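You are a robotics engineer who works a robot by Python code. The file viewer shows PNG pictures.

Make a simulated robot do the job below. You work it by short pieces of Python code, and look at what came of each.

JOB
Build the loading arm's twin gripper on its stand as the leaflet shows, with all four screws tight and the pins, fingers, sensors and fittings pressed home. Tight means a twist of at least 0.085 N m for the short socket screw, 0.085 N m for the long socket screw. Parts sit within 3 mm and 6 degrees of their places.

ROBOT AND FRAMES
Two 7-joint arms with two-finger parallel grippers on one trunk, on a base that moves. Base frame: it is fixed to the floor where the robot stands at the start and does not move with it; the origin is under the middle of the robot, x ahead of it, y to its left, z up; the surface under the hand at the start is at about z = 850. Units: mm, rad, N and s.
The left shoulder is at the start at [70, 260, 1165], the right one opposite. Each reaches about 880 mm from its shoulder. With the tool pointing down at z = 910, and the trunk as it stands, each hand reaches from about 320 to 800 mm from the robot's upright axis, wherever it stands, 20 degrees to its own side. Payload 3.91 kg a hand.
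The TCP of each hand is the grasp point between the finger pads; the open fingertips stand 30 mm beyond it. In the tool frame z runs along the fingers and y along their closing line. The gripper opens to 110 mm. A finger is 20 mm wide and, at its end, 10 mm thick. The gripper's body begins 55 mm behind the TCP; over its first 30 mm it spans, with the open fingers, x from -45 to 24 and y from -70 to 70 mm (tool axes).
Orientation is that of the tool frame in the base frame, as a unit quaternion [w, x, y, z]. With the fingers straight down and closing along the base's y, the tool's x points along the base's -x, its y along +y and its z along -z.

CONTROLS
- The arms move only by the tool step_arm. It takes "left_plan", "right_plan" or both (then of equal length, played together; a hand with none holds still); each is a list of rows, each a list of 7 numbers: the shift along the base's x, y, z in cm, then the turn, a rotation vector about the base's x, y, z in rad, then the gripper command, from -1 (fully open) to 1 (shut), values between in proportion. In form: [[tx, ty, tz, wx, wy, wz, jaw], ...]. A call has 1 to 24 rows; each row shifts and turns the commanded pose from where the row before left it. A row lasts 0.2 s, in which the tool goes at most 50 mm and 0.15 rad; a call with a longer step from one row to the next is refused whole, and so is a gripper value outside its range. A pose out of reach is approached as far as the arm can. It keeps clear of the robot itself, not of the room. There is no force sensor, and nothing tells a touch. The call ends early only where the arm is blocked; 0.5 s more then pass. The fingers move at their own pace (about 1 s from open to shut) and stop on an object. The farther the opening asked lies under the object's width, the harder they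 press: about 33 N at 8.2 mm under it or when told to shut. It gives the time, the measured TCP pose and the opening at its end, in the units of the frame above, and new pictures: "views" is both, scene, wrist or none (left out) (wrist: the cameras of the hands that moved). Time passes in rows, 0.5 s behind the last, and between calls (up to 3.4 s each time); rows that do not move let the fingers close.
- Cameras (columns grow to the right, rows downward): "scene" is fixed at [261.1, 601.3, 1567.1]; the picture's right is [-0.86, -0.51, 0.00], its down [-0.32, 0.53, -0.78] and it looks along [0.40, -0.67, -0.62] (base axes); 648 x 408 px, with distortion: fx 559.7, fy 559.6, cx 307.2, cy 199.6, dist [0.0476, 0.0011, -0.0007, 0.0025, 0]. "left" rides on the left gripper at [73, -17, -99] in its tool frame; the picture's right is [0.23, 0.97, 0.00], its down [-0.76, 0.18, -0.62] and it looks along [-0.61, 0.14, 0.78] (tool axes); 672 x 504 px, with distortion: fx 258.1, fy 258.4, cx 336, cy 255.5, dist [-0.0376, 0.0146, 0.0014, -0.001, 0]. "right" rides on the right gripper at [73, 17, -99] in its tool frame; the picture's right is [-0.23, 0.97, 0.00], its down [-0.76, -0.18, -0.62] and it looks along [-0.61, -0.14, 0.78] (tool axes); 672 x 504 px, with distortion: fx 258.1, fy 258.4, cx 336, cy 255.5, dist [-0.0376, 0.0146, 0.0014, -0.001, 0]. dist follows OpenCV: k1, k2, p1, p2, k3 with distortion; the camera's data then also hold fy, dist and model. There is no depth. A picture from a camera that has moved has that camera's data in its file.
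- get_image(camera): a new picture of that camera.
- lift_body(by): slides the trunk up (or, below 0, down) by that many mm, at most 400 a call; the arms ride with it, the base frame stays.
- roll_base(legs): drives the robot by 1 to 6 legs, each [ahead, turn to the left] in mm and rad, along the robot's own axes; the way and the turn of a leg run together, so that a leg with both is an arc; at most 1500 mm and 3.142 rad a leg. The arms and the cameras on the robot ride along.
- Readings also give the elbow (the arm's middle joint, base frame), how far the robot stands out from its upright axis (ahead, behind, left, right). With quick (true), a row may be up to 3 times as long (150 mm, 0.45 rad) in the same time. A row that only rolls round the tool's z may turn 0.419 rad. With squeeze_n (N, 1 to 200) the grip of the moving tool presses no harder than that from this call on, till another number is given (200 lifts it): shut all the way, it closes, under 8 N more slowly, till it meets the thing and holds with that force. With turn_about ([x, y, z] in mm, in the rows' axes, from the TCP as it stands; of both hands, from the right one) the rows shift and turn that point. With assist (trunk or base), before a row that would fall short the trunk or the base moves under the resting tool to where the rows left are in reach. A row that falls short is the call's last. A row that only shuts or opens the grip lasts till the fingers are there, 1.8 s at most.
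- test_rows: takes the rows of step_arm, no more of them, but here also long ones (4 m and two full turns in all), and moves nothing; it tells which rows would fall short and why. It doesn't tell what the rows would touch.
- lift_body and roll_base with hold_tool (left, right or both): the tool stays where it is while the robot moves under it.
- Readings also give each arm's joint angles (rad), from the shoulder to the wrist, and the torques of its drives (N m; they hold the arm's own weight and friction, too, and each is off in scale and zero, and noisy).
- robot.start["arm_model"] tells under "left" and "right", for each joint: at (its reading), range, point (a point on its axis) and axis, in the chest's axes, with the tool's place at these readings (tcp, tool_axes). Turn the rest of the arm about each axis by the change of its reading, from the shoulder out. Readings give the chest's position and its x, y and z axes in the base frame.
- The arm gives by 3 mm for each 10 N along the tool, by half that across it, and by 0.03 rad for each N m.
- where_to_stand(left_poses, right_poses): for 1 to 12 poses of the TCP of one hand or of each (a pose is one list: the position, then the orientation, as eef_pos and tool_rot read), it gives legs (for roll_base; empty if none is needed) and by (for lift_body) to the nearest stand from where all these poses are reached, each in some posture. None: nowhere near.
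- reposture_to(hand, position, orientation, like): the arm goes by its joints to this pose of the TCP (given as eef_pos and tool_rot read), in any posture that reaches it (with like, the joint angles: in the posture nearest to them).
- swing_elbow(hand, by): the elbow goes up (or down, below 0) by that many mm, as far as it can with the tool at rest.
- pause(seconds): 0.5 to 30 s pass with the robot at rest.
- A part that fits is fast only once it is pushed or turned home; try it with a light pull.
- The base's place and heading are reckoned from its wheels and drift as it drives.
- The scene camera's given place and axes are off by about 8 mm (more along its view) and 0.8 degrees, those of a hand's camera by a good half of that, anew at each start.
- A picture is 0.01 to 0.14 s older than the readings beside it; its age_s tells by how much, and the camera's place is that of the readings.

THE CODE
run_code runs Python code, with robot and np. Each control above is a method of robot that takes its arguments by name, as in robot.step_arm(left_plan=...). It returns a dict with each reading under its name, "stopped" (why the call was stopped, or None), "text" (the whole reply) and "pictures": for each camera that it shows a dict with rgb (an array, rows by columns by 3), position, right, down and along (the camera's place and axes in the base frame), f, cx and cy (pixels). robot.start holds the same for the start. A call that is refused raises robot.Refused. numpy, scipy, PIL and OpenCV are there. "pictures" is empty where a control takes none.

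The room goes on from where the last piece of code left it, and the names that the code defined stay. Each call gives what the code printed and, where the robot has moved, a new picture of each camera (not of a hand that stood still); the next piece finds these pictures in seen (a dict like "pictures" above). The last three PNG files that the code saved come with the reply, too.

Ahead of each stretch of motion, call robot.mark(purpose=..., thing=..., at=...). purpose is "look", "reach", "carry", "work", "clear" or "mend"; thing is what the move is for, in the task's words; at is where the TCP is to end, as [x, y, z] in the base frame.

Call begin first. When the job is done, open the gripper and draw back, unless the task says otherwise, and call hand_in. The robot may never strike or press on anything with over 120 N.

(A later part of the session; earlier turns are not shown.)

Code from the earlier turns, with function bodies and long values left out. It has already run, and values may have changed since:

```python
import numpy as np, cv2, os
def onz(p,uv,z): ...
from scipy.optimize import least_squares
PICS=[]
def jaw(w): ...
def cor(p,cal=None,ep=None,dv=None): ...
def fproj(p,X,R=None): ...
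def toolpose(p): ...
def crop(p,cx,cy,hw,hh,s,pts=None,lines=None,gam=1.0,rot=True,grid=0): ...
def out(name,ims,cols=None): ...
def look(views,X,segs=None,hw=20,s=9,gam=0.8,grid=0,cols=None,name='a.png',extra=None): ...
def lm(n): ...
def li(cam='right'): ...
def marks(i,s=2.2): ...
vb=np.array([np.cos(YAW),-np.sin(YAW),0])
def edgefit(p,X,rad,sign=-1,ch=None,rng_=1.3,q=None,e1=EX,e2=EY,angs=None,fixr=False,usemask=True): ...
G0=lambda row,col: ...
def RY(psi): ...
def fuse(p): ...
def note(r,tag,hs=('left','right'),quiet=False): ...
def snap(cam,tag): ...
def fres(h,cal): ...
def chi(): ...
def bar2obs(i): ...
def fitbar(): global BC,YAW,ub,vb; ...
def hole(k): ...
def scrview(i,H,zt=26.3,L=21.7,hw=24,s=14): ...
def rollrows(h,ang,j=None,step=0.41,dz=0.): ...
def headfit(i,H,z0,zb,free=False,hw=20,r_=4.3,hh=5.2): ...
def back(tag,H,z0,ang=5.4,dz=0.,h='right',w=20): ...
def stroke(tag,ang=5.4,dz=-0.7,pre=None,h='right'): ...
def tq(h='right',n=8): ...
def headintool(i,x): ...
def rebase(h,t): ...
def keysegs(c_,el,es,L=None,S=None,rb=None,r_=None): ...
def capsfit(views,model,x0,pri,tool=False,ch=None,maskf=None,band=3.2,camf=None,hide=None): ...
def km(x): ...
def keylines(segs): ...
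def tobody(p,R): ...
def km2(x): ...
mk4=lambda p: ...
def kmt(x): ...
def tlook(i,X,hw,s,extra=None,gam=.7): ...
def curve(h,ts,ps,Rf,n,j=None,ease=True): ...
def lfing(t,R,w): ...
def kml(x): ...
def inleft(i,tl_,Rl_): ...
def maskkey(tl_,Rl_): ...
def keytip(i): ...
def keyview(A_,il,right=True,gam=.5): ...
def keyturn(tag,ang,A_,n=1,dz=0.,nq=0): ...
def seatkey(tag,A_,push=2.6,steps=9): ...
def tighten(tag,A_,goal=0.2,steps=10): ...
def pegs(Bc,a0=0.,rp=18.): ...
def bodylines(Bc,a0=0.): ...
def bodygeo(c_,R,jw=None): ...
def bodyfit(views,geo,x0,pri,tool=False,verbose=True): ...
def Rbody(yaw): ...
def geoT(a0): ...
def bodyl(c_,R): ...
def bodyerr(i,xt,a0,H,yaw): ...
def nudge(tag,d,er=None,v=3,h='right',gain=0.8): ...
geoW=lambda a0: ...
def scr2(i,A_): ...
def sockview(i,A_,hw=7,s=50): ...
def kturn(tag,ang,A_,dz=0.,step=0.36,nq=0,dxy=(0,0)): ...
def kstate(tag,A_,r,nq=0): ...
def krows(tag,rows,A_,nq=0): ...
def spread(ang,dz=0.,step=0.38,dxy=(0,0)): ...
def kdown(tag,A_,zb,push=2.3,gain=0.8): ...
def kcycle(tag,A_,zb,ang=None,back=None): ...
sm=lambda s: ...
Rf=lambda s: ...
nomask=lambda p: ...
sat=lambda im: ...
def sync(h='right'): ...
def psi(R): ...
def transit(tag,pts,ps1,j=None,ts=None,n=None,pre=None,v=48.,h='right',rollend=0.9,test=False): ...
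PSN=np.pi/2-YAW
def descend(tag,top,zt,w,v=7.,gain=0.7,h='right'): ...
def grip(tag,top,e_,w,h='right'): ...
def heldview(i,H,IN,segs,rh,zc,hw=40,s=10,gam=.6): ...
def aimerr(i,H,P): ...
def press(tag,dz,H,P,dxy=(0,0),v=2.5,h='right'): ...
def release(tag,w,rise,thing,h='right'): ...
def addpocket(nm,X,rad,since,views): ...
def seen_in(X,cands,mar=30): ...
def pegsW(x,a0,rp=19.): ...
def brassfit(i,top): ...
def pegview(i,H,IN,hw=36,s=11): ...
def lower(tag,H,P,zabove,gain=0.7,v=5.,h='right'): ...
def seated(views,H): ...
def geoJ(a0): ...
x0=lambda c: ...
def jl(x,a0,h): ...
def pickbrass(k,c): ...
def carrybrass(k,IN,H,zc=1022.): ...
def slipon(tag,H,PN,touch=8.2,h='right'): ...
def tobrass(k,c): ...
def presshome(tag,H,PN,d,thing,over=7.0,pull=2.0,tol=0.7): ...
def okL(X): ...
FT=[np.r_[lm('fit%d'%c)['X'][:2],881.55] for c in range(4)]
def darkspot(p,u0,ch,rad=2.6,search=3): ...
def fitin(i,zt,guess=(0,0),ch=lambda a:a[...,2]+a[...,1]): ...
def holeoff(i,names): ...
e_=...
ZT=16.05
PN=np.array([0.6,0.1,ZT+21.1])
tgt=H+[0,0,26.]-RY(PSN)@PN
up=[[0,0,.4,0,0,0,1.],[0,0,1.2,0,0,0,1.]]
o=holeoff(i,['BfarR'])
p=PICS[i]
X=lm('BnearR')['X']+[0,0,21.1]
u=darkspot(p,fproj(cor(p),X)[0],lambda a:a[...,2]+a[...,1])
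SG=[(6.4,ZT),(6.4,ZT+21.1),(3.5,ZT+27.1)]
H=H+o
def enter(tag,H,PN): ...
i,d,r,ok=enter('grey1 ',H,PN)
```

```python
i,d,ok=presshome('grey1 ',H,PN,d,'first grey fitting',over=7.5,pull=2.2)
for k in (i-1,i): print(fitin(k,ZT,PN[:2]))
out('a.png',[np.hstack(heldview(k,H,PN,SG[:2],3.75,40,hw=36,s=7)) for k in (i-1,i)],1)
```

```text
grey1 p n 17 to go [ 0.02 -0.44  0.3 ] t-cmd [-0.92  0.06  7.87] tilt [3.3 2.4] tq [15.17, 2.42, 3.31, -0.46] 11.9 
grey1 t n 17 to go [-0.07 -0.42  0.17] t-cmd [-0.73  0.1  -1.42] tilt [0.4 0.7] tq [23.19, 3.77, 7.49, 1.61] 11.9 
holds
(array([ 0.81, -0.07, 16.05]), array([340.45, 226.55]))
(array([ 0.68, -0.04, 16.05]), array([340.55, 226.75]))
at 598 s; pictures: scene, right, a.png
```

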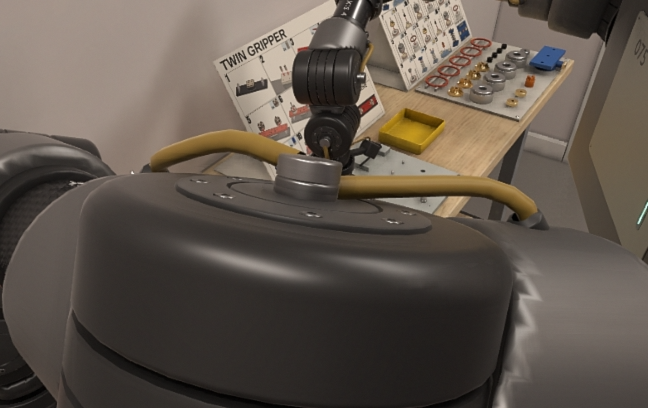

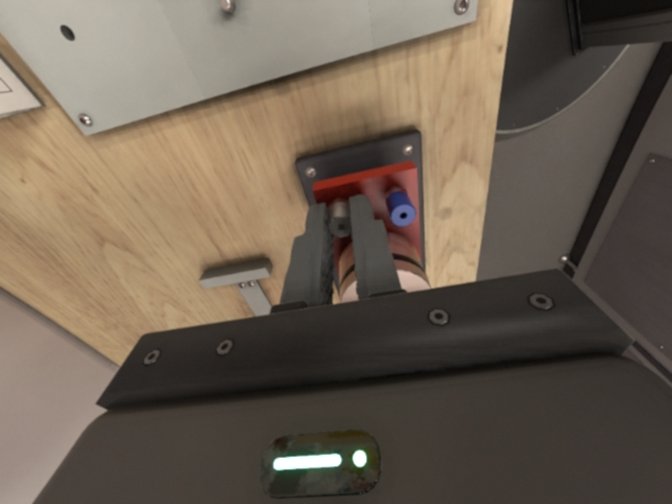

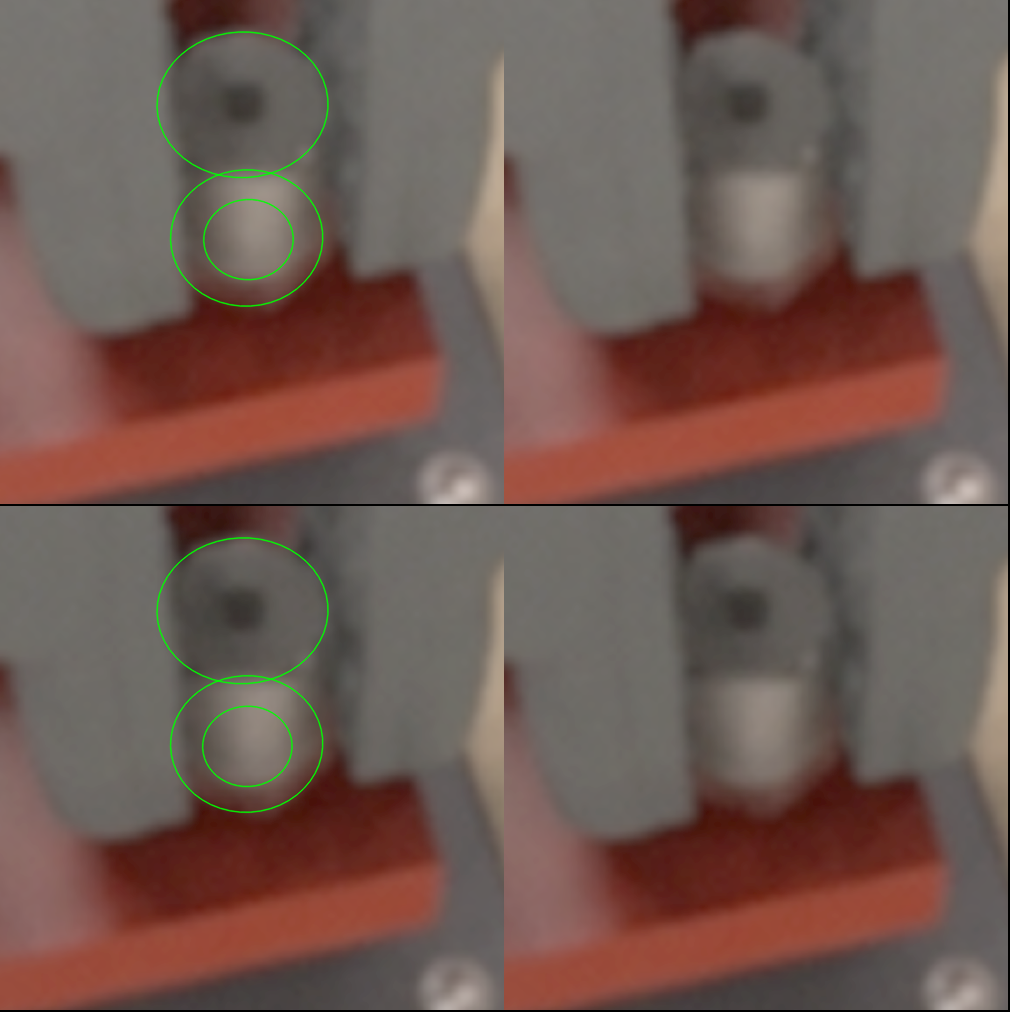

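```python
i,r=release('grey1 off',19.,22.,'first grey fitting')
i0=i;p=PICS[i]
for n in ['BnearR','BfarR']:
    X=lm(n)['X']+[0,0,21.1];u=darkspot(p,fproj(cor(p),X)[0],lambda a:a[...,2]+a[...,1]);print(n,'top seen at',onz(cor(p),u,X[2])-X)
t,R=sync()
robot.mark(purpose='reach',thing='second grey fitting',at=[507.7,-246.4,898.5])
i,r=transit('to grey2',[[580,-50,970],[517,-215,945],FT[3]+[0,0,44.]],PSN,j=jaw(26.),v=42.)
t,R=toolpose(PICS[i]);print('top in tool',R.T@(FT[3]-t))
out('a.png',look([i0],H-16*vb,None,hw=60,s=5,name=None)+[marks(i,1.3)],1)
```

```text
loc 382 grey1 off 18 med 0.08 max 0.21 dv [ 0.54  0.6   0.26  0.85 -0.74  0.63] tool [589.7  -10.12 969.14] -cmd [-0.56  0.23  1.1 ] rot [ 2.01 -2.62  0.28]
BnearR top seen at [-0.41  0.58  0.  ]
BfarR top seen at [-0.15  0.09  0.  ]
right max step 4.44 0.0
to grey2 right cmd [ 507.7 -246.4  925.6] d [ 0.1  2.7 -0.7] dr(mrad) [-3.  6.  2.] w 25.9 q [ 1.57  1.11 -2.17  2.38 -1.13 -0.42  1.61] camd [1.02 2.75 0.25]
loc 383 to grey2 9 med 0.05 max 0.17 dv [ 0.48 -0.05  0.02  0.02 -0.35  0.73] tool [ 506.77 -244.95  925.21] -cmd [-0.89  1.49 -0.34] rot [-2.75  5.23  0.87]
top in tool [ 1.26 -1.24 43.65]
at 601 s; pictures: scene, right, a.png
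```

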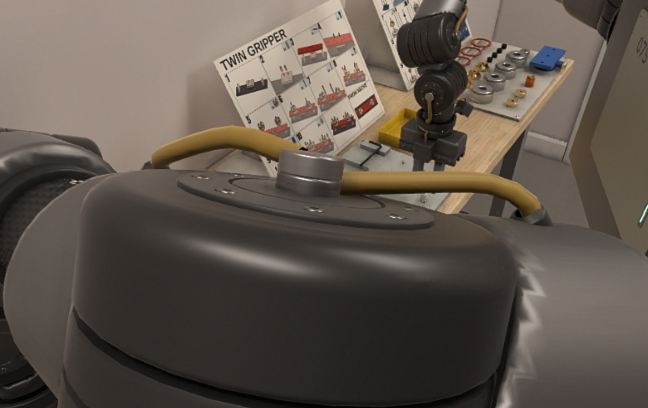

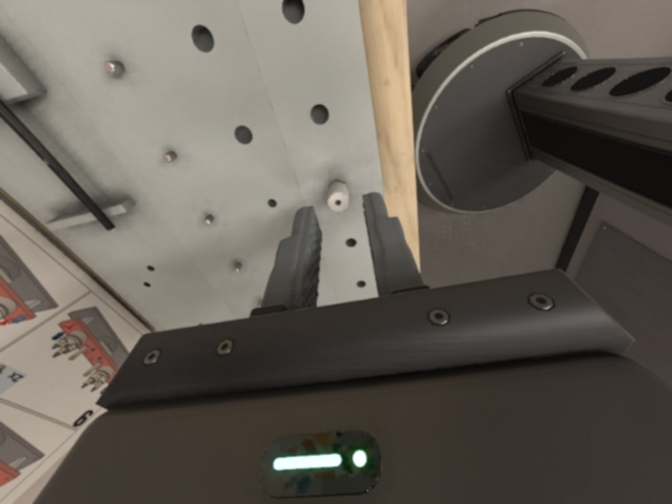

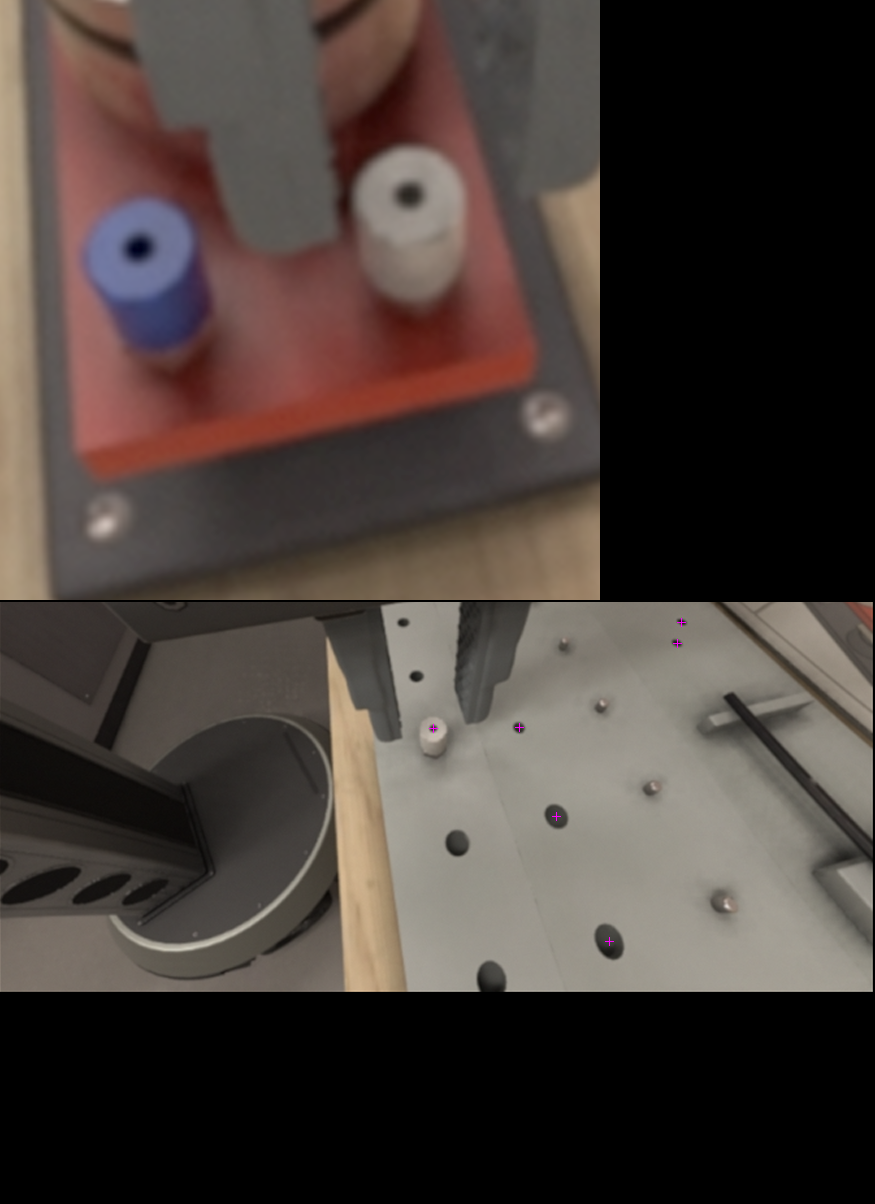

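```python
def tritop(views,X0,ch=lambda a:a[...,2]+a[...,1]):
    U=[darkspot(PICS[k],fproj(cor(PICS[k]),X0)[0],ch) for k in views]
    s=least_squares(lambda X:np.concatenate([fproj(cor(PICS[k]),X)[0]-u for k,u in zip(views,U)]),X0);return s.x,np.abs(s.fun).max()
print(tritop([359,360,361,362,377,378,379,380,381,382],lm('BnearR')['X']+[0,0,21.1]),lm('BnearR')['X']+[0,0,21.1])
print(tritop([360,361,380,381],lm('BnearR')['X']+[0,0,21.1]),tritop([362,377,382],lm('BnearR')['X']+[0,0,21.1]))
e_=descend('grey2 down',FT[3],17.,26.,gain=0.6)
if abs(e_[0])<2.5 and abs(e_[1])<2.5:
    i,e_,r=grip('grey2 grip',FT[3],e_,26.)
    print(fitin(i,e_[2],e_[:2]))
i=li('right');out('a.png',[marks(i,1.4)]+look([i],FT[3],[(6.4,860.4,881.5)],hw=40,s=7,name=None),1)
```

```text
(array([557.21,  -7.67, 928.87]), np.float64(2.1825907524749084)) [557.61  -8.25 928.76]
(array([557.08,  -7.13, 927.8 ]), np.float64(0.29528275582322294)) (array([557.15,  -7.49, 928.17]), np.float64(0.19081680517825816))
loc 384 grey2 down 6 med 0.07 max 0.23 dv [ 1.26  0.71  0.43  0.67 -0.74  0.27] tool [ 507.41 -247.33  897.65] -cmd [-0.8   0.   -1.25] rot [-3.45 10.49  1.63]
top in tool [-0.95 -0.3  16.09]
loc 385 grey2 grip 6 med 0.10 max 0.22 dv [ 1.16  0.75  0.37  0.63 -0.97  0.07] tool [ 507.5  -247.39  897.49] -cmd [-0.7  -0.07 -1.41] rot [-3.48 10.24  1.31]
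gripped, top in tool [-1.01 -0.19 15.93] w 12.0
(array([-1.18,  0.08, 15.94]), array([341.55, 229.75]))
at 603 s; pictures: scene, right, a.png
```

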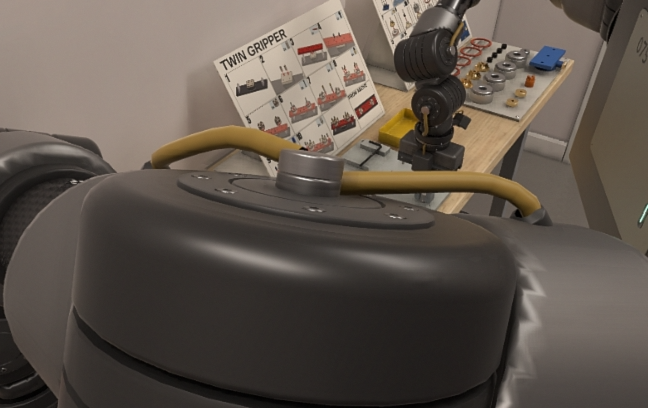

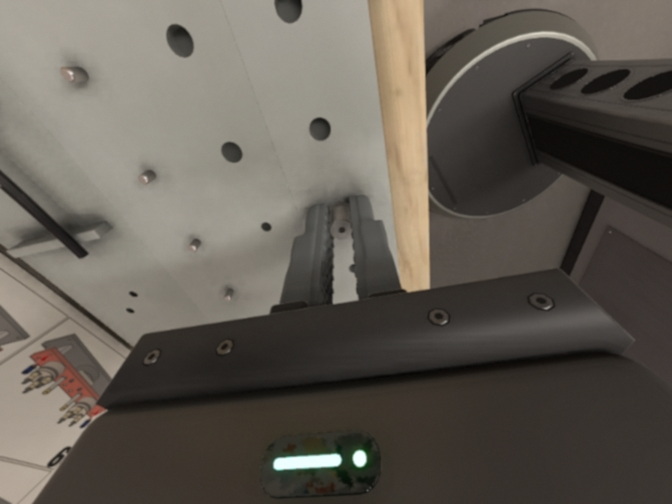

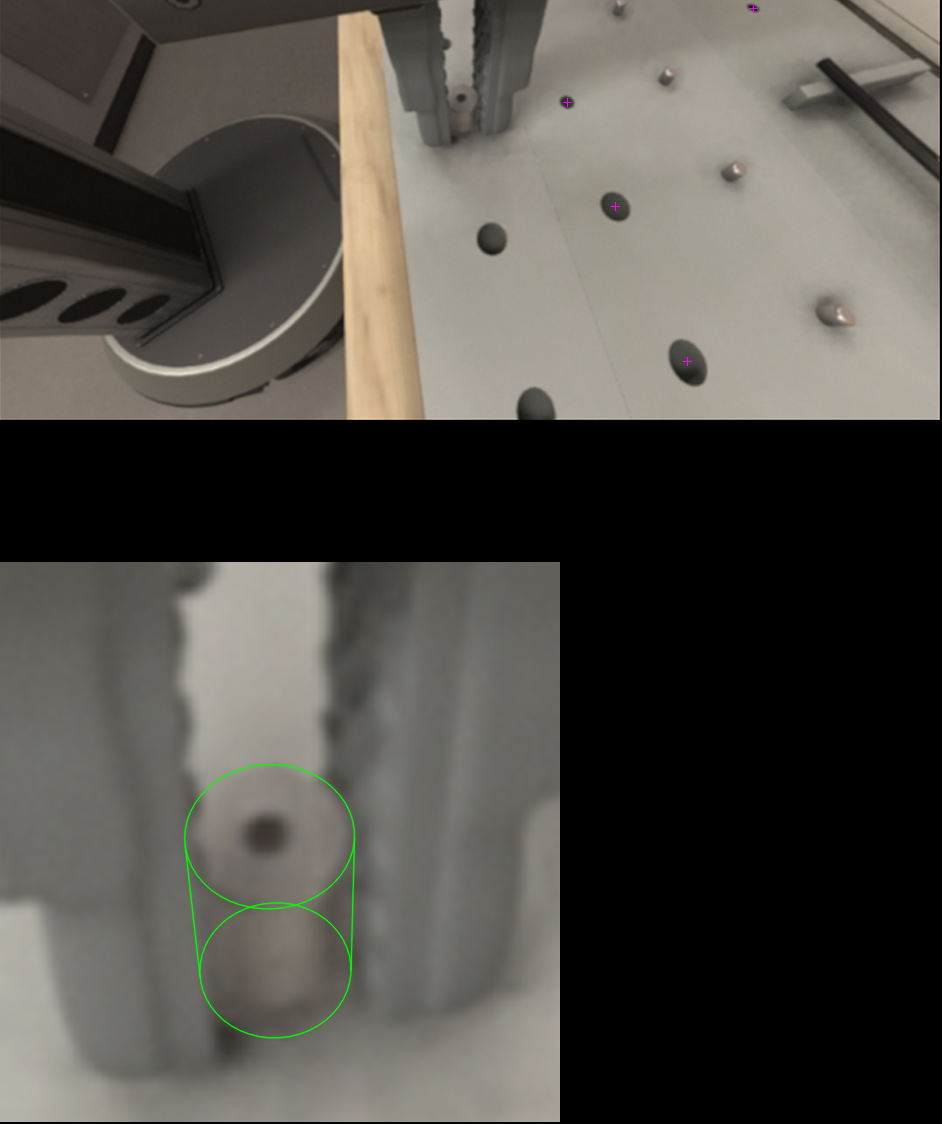

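```python
lm('fit3')['until']=384
ZT=15.95;PN=np.array([-1.05,0.1,ZT+21.1]);H=lm('BfarL')['X'].copy()
t,R=sync()
tgt=H+[0,0,28.]-RY(PSN)@PN
dd=tgt-[0,0,38]-t
tx=robot.test_rows(right_plan=[[0,0,14.,0,0,0,1.],[float(dd[0]/10),float(dd[1]/10),0,0,0,0,1.],[0,0,float(dd[2]/10-14),0,0,0,1.]])['text'];print(tx)
if 'every row' in tx:
    robot.mark(purpose='carry',thing='second grey fitting',at=[float(x) for x in H-RY(PSN)@PN])
    up=[[0,0,.4,0,0,0,1.],[0,0,1.4,0,0,0,1.]]
    i,r=transit('grey2 carry',[[511,-228,960],[548,-50,1030],[586,130,1040],[610,241,1035],tgt+[0,0.5,38],tgt],PSN,pre=up,v=40.)
    print(r['right_width'],fitin(i,ZT,PN[:2]));d,t,R=aimerr(i,H,PN)
    l=lm('BfarL');print(edgefit(PICS[i],l['X'],3.8,-1,lambda a:a[...,0]-a[...,1],usemask=False))
    p=PICS[i];X=lm('BnearL')['X']+[0,0,21.1];u=darkspot(p,fproj(cor(p),X)[0],lambda a:a[...,2]+a[...,1]);print('blue top seen at',onz(cor(p),u,X[2])-X)
    SG=[(6.4,ZT),(6.4,ZT+21.1),(3.5,ZT+27.1)]
    out('a.png',[marks(i,1.4)]+[np.hstack(heldview(i,H,PN,SG,3.75,42,hw=42,s=6))],1)
```

```text
right hand would fall short: row 1, 2 (row 1: joint 3, 4 at its end (1 is at the shoulder); short by 43.0 mm and 0.0 rad; another posture of the arm reaches the last pose; with assist the robot looks for a place from which the rows are in reach)
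at 603 s; pictures: scene
```

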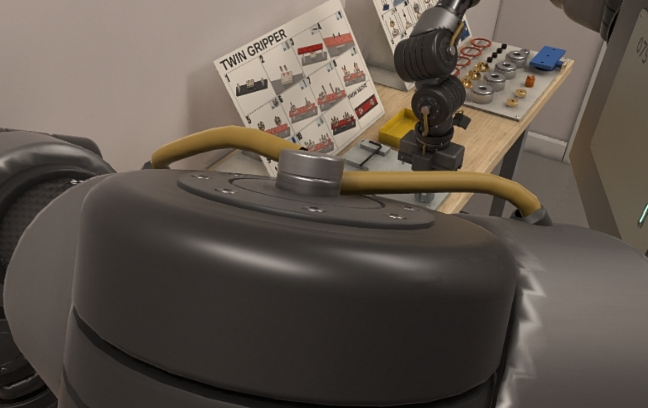

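```python
W=[t+[0,0,18],[511,-228,950],[548,-50,1030],[586,130,1040],[610,241,1035],tgt+[0,0.5,38],tgt,tgt-[0,0,38]]
P_=np.array([t]+[np.array(w,float) for w in W]);rows=[[float(x) for x in dd/10]+[0,0,0,1.] for dd in np.diff(P_,axis=0)]
tx=robot.test_rows(right_plan=rows)['text'];print(tx)
if 'every row' in tx:
    robot.mark(purpose='carry',thing='second grey fitting',at=[float(x) for x in H-RY(PSN)@PN])
    up=[[0,0,.4,0,0,0,1.],[0,0,1.4,0,0,0,1.]]
    res=transit('grey2 carry',W[1:-1],PSN,pre=up,v=40.)
    if res:
        i,r=res
        print(r['right_width'],fitin(i,ZT,PN[:2]));d,t,R=aimerr(i,H,PN)
        l=lm('BfarL');print(edgefit(PICS[i],l['X'],3.8,-1,lambda a:a[...,0]-a[...,1],usemask=False))
        p=PICS[i];X=lm('BnearL')['X']+[0,0,21.1];u=darkspot(p,fproj(cor(p),X)[0],lambda a:a[...,2]+a[...,1]);print('blue top seen at',onz(cor(p),u,X[2])-X)
        SG=[(6.4,ZT),(6.4,ZT+21.1),(3.5,ZT+27.1)]
        out('a.png',[marks(i,1.4)]+[np.hstack(heldview(i,H,PN,SG,3.75,42,hw=42,s=6))],1)
```

```text
every row is in reach
right max step 4.66 0.0
grey2 carry right cmd [613.  250.7 972.7] d [0.1 1.4 0.5] dr(mrad) [-1. -1. -1.] w 12.0 q [ 1.63 -0.28 -2.07  0.97 -1.16  0.33  1.74] camd [-0.27  0.9   0.99]
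loc 386 grey2 carry 31 med 0.14 max 0.72 dv [ 0.29  0.02 -0.03  0.4  -1.61  1.21] tool [613.32 250.52 973.53] -cmd [ 0.36 -0.19  0.82] rot [-0.49 -4.81 -0.98]
12.0 (array([-1.09, -0.07, 15.95]), array([341.25, 229.65]))
  to go [ -0.54   0.21 -28.82] tilt [ 4.8 -0.5]
(array([613.  , 251.47, 907.66]), np.float64(3.951933360526425), 0.10584917134023764, 0.8541666666666666)
blue top seen at [-0.05 -0.06  0.  ]
at 608 s; pictures: scene, right, a.png
```

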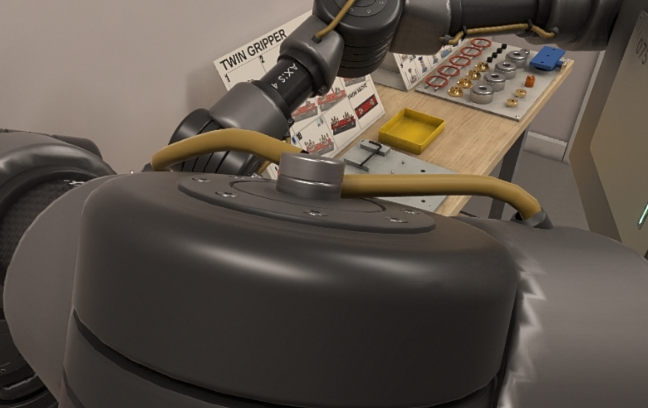

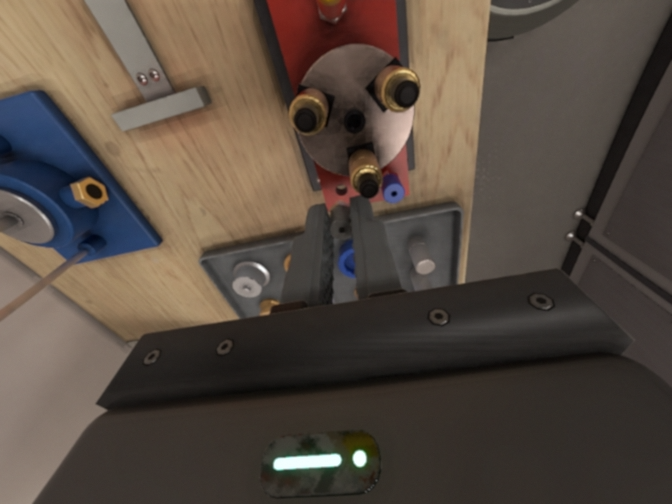

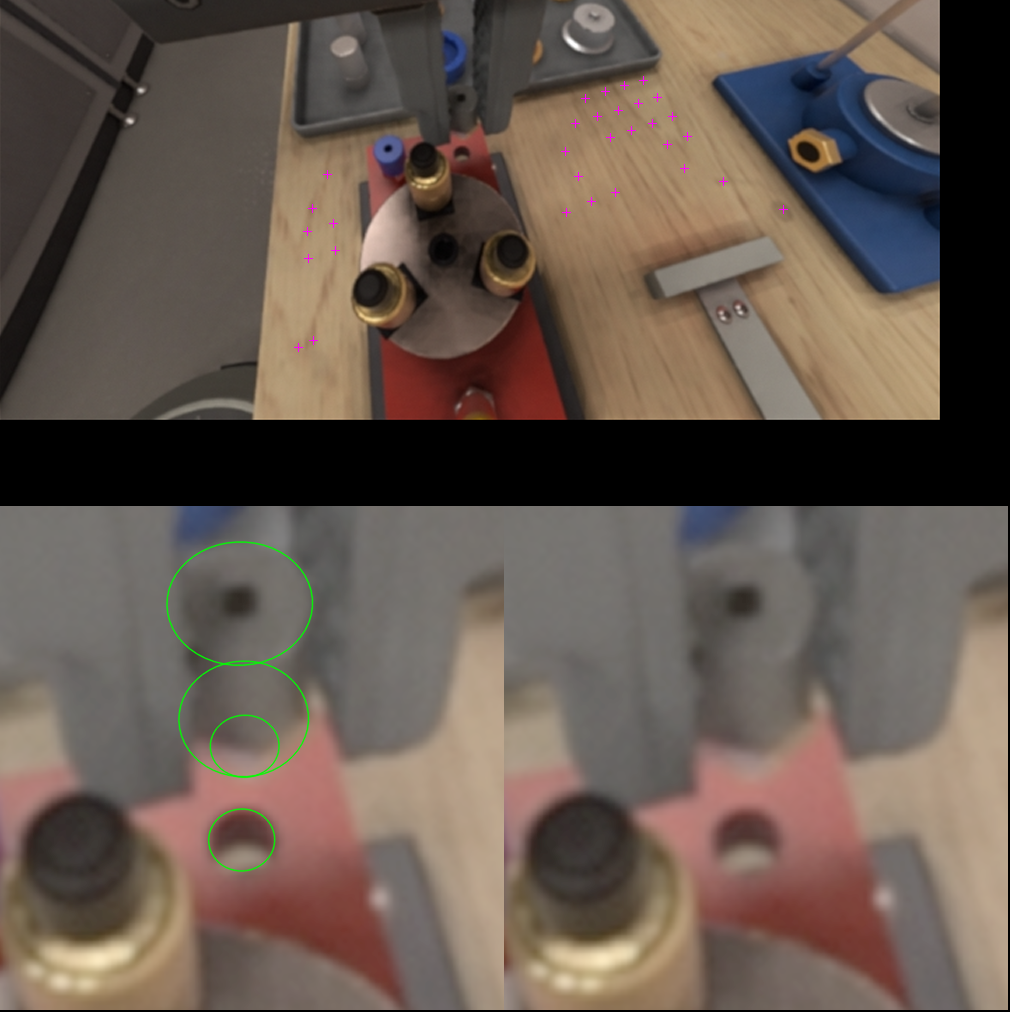

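```python
H=lm('BfarL')['X']+[0.03,-0.2,0];lm('BfarL')['until']=i;PN[1]=0.0
i,d,r,ok=enter('grey2 ',H,PN);print(ok,fitin(i,ZT,PN[:2]))
out('a.png',[np.hstack(heldview(i,H,PN,SG,3.75,42,hw=42,s=6))],1)
```

```text
grey2 d n 30 to go [-1.37 -0.33 -8.96] t-cmd [1.52 0.14 0.18] tilt [ 4.8 -0.2] tq [24.42, 3.89, 4.31, -2.42] 12.0 
grey2 e n 30 to go [-0.18  0.17 -4.25] t-cmd [ 1.16 -0.23  0.24] tilt [2.9 1.1] tq [23.98, 4.72, 4.19, -2.29] 12.0 
True (array([-1.34, -0.12, 15.95]), array([341.25, 230.05]))
at 610 s; pictures: scene, right, a.png
```

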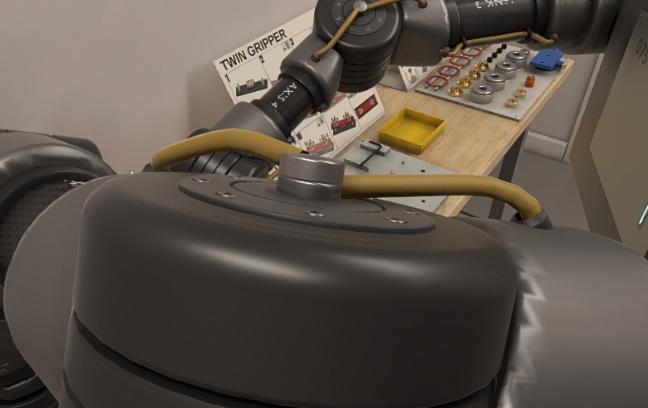

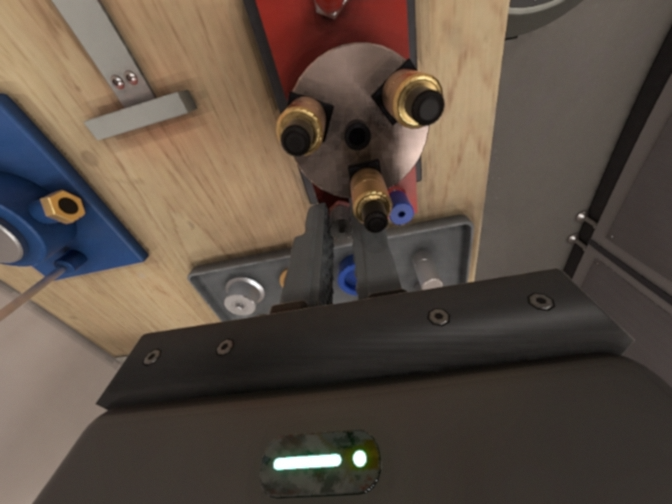

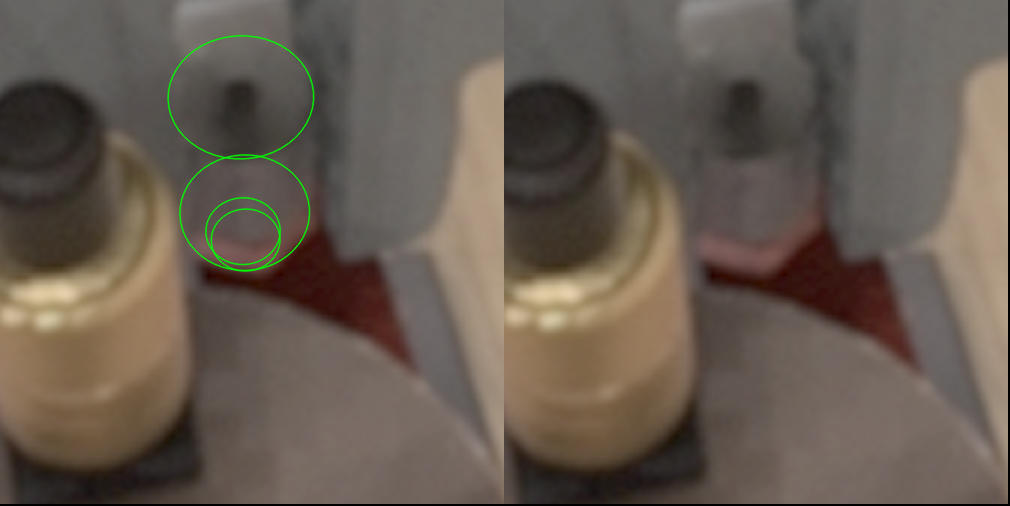

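```python
i,d,ok=presshome('grey2 ',H,PN,d,'second grey fitting',over=7.5,pull=2.2)
for k in (i-1,i): print(fitin(k,ZT,PN[:2]))
out('a.png',[np.hstack(heldview(k,H,PN,SG[:2],3.75,40,hw=36,s=7)) for k in (i-1,i)],1)
```

```text
grey2 p n 28 to go [ 0.01 -0.17  0.2 ] t-cmd [0.88 0.13 7.54] tilt [5.  0.7] tq [17.88, 3.21, 1.8, -1.48] 12.0 
grey2 t n 29 to go [-0.06 -0.21  0.17] t-cmd [ 1.02  0.21 -1.94] tilt [ 3.2 -0.5] tq [27.45, 4.6, 4.74, -2.89] 12.0 
holds
(array([-1.32, -0.17, 15.95]), array([341.15, 230.05]))
(array([-1.4 , -0.13, 15.95]), array([341.25, 230.15]))
at 613 s; pictures: scene, right, a.png
```

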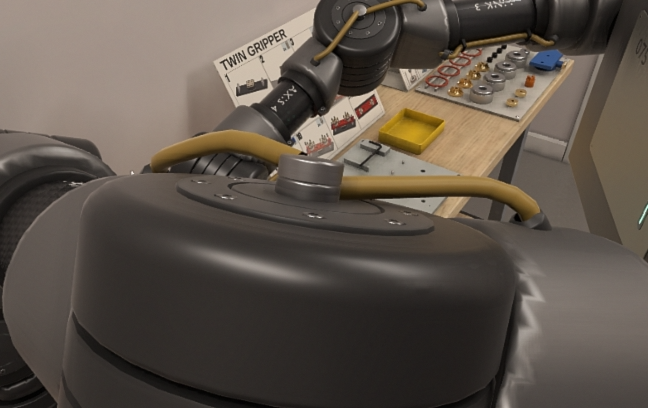

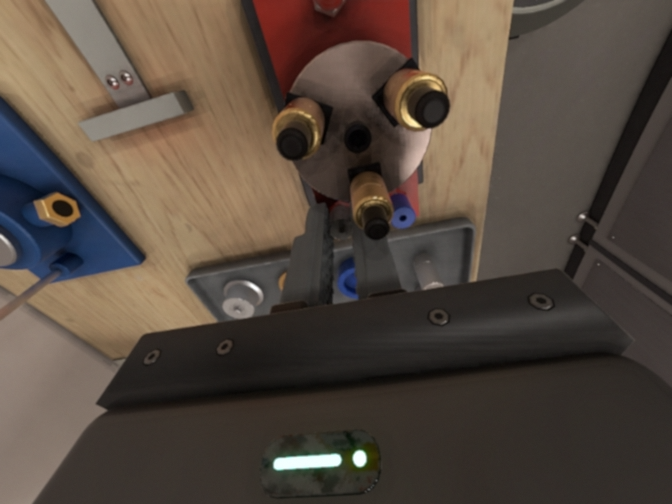

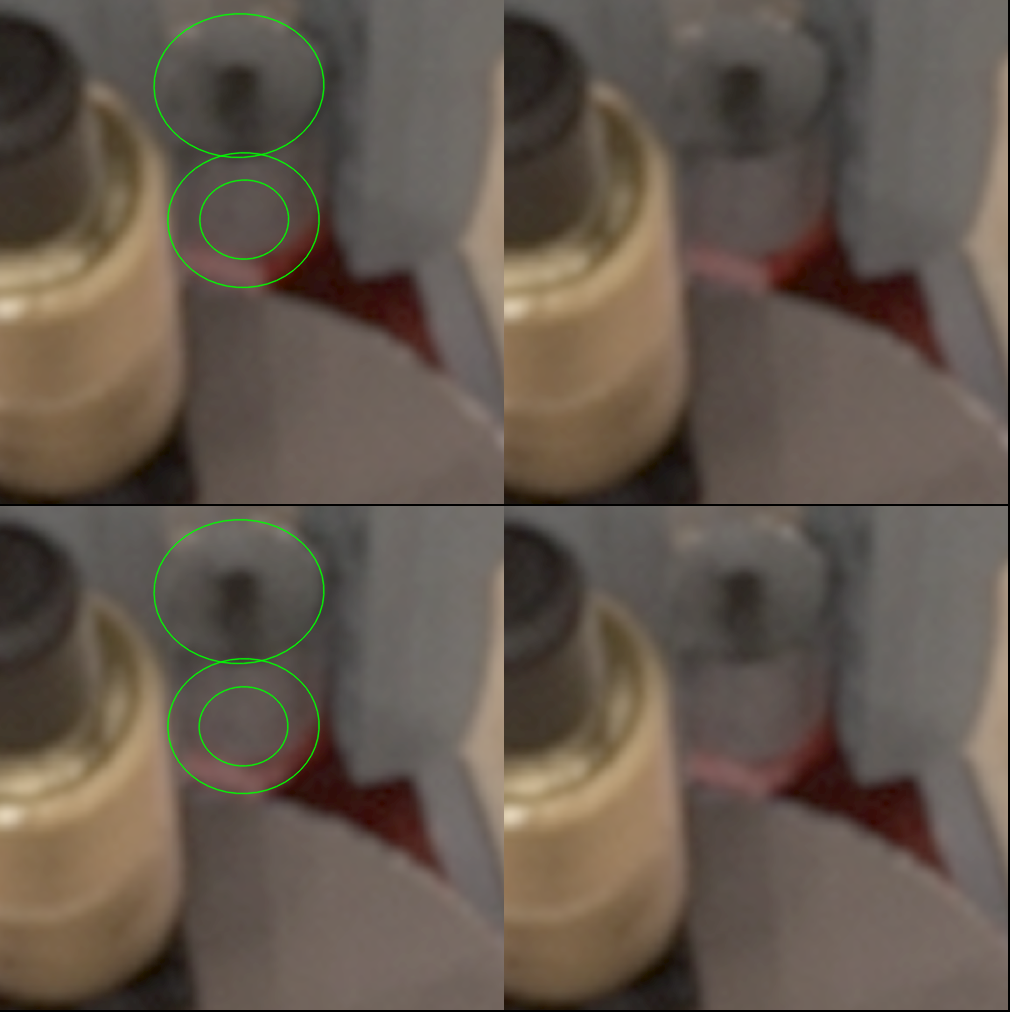

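```python
i,r=release('grey2 off',19.,45.,'second grey fitting')
i0=i;p=PICS[i]
for n in ['BnearL','BfarL']:
    X=lm(n)['X']+[0,0,21.1];u=darkspot(p,fproj(cor(p),X)[0],lambda a:a[...,2]+a[...,1]);print(n,'top seen at',onz(cor(p),u,X[2])-X)
t,R=sync()
END=[500.,70.,1090.]
W=[t+[0,0,26],[590,222,1045],END]
P_=np.array([t]+[np.array(w,float) for w in W]);rows=[[float(x) for x in dd/10]+[0,0,0,jaw(19)] for dd in np.diff(P_,axis=0)]
tx=robot.test_rows(right_plan=rows)['text'];print(tx)
if 'every row' in tx:
    robot.mark(purpose='clear',thing='twin gripper',at=END)
    res=transit('draw back',W,PSN,j=jaw(19.),v=42.,test=True)
out('a.png',look([i0],H-16*vb,None,hw=60,s=6,name=None),1)
```

```text
loc 391 grey2 off 32 med 0.12 max 0.49 dv [ 0.25  0.78  0.4   0.82 -0.8   0.22] tool [613.78 251.76 992.81] -cmd [1.97 1.22 1.34] rot [ 0.79 -2.42 -0.66]
BnearL top seen at [-0.03 -0.08  0.  ]
BfarL top seen at [ 0.01 -0.08  0.  ]
every row is in reach
right max step 4.18 0.0
every row is in reach
at 614 s; pictures: scene, right, a.png
```

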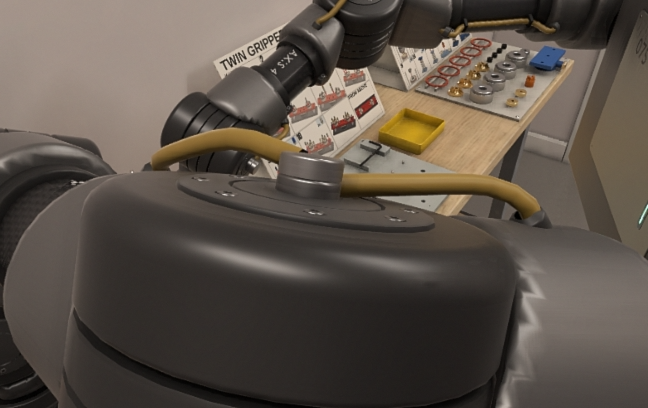

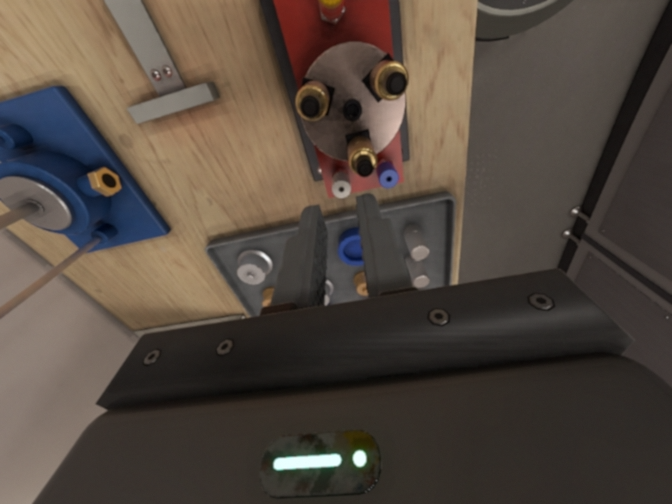

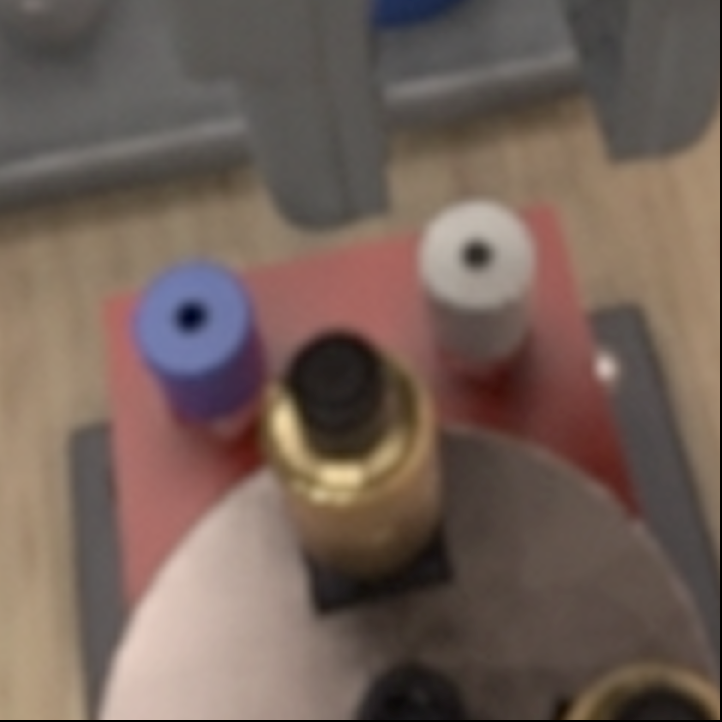

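```python
robot.mark(purpose='clear',thing='twin gripper',at=END)
up=[[0,0,1.0,0,0,0,jaw(19.)],[0,0,2.0,0,0,0,jaw(19.)]]
i,r=transit('draw back',[[592,224,1052],END],PSN,j=jaw(80.),pre=up,v=42.)
snap('left','final');il=li('left')
def big(i,X,hw,hh,s):
    p=PICS[i];u=fproj(cor(p),np.array(X,float))[0];return crop(p,u[0],u[1],hw,hh,s,gam=.8)
out('a.png',[big(i,[585,110,925],90,140,4.0),big(il,[590,170,925],90,140,4.0)])
```

```text
right max step 4.2 0.0
draw back right cmd [ 500.   70. 1090.] d [-1.8  0.5 -0.2] dr(mrad) [ 1. -7. -1.] w 79.8 q [ 1.94  0.18 -1.86  2.17 -1.19  0.18  2.41] camd [-1.71  0.51 -0.4 ]
loc 392 draw back 31 med 0.09 max 0.56 dv [0.01 0.57 0.07 1.11 0.72 1.36] tool [ 497.82   70.15 1089.95] -cmd [-2.18  0.15 -0.05] rot [ 1.83 -7.3  -0.93]
at 617 s; pictures: scene, right, a.png
```

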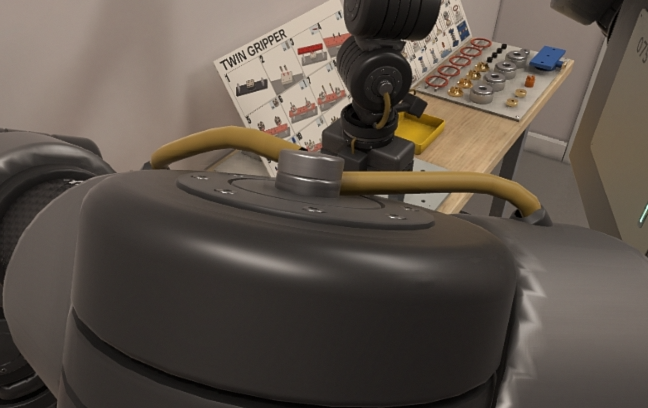

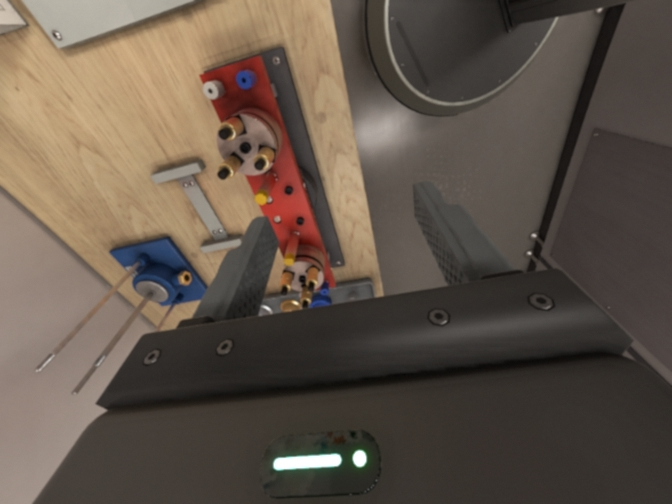

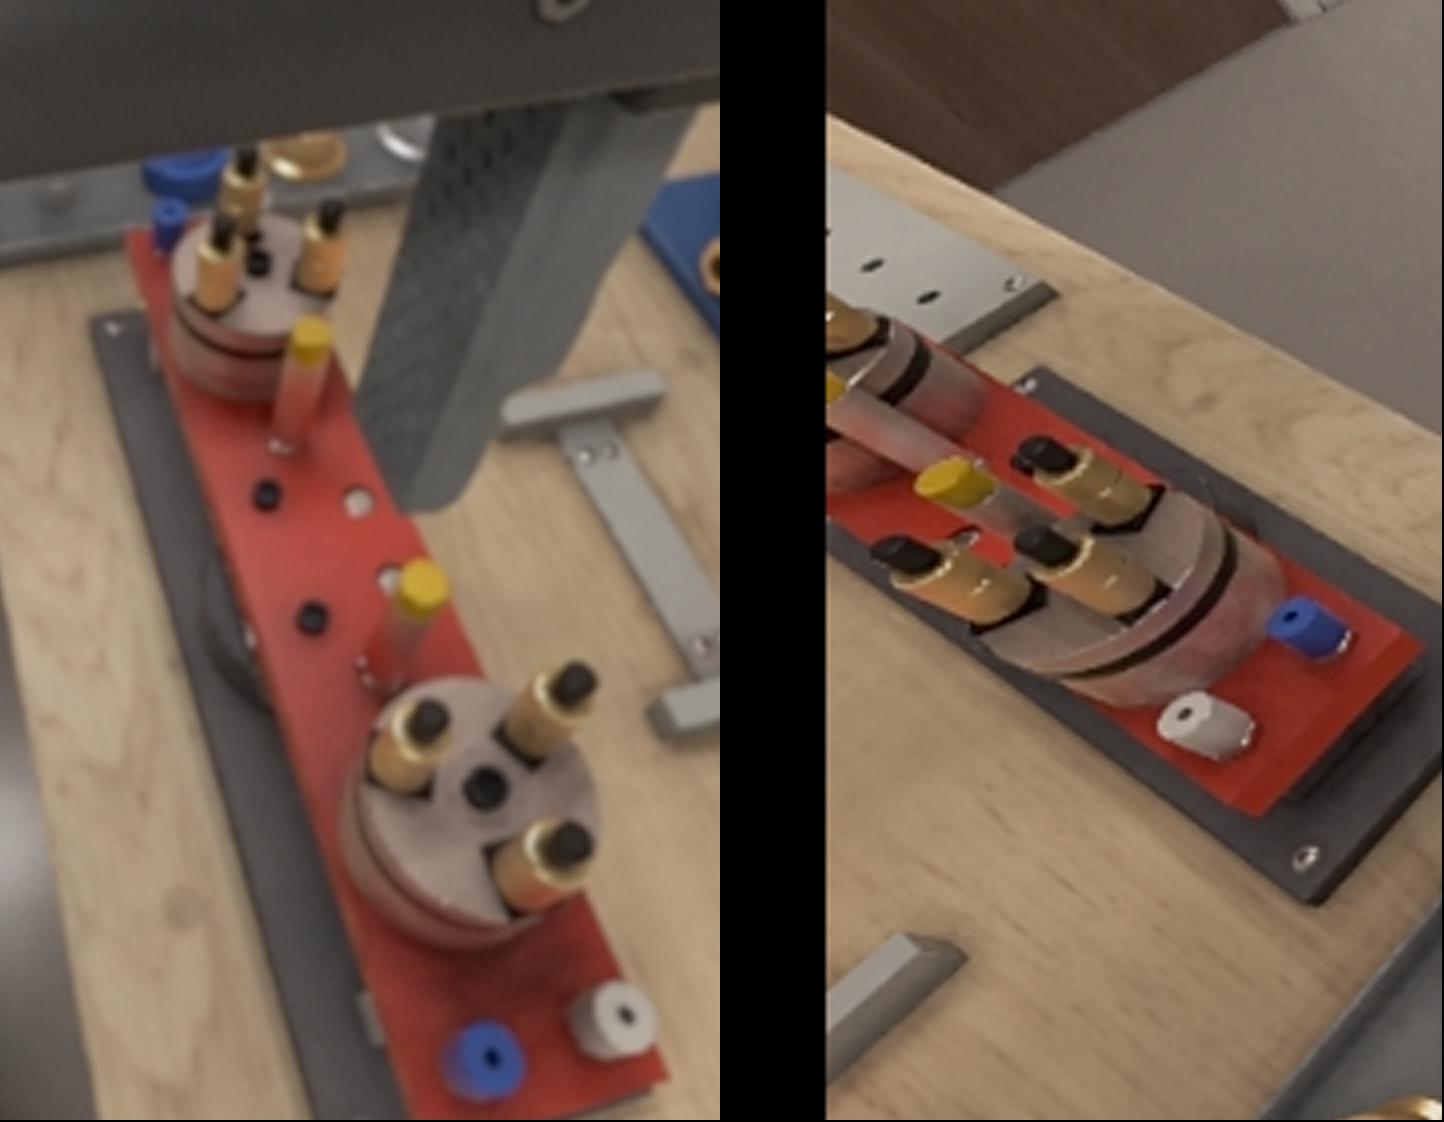

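```python
sc=[k for k,p in enumerate(PICS) if p['cam']=='scene'];print(sc)
snap('scene','final');k1=li('scene')
a=crop(PICS[sc[0]],390,115,190,115,3.2,rot=False);b=crop(PICS[k1],390,115,190,115,3.2,rot=False)
out('a.png',[a,b],1)
out('b.png',[crop(PICS[sc[0]],312,100,80,80,7,rot=False)])
for n,vs in (('BnearL',[391,392,il]),('BfarL',[391,il]),('BnearR',[382,377,392]),('BfarR',[382,392])):
    try: print(n,tritop(vs,lm(n)['X']+[0,0,21.1]))
    except Exception as e: print(n,e)
```

```text
[2, 8, 10, 12, 102, 106, 252, 255, 351]
BnearL (array([581.15, 254.02, 928.15]), np.float64(2.2164290098581887))
BfarL (array([612.85, 251.53, 929.14]), np.float64(0.10961732412047809))
BnearR (array([557.31,  -8.47, 930.16]), np.float64(0.09896533939536312))
BfarR (array([589.27, -11.16, 929.06]), np.float64(0.03902960709122283))
at 617 s; pictures: a.png, b.png
```

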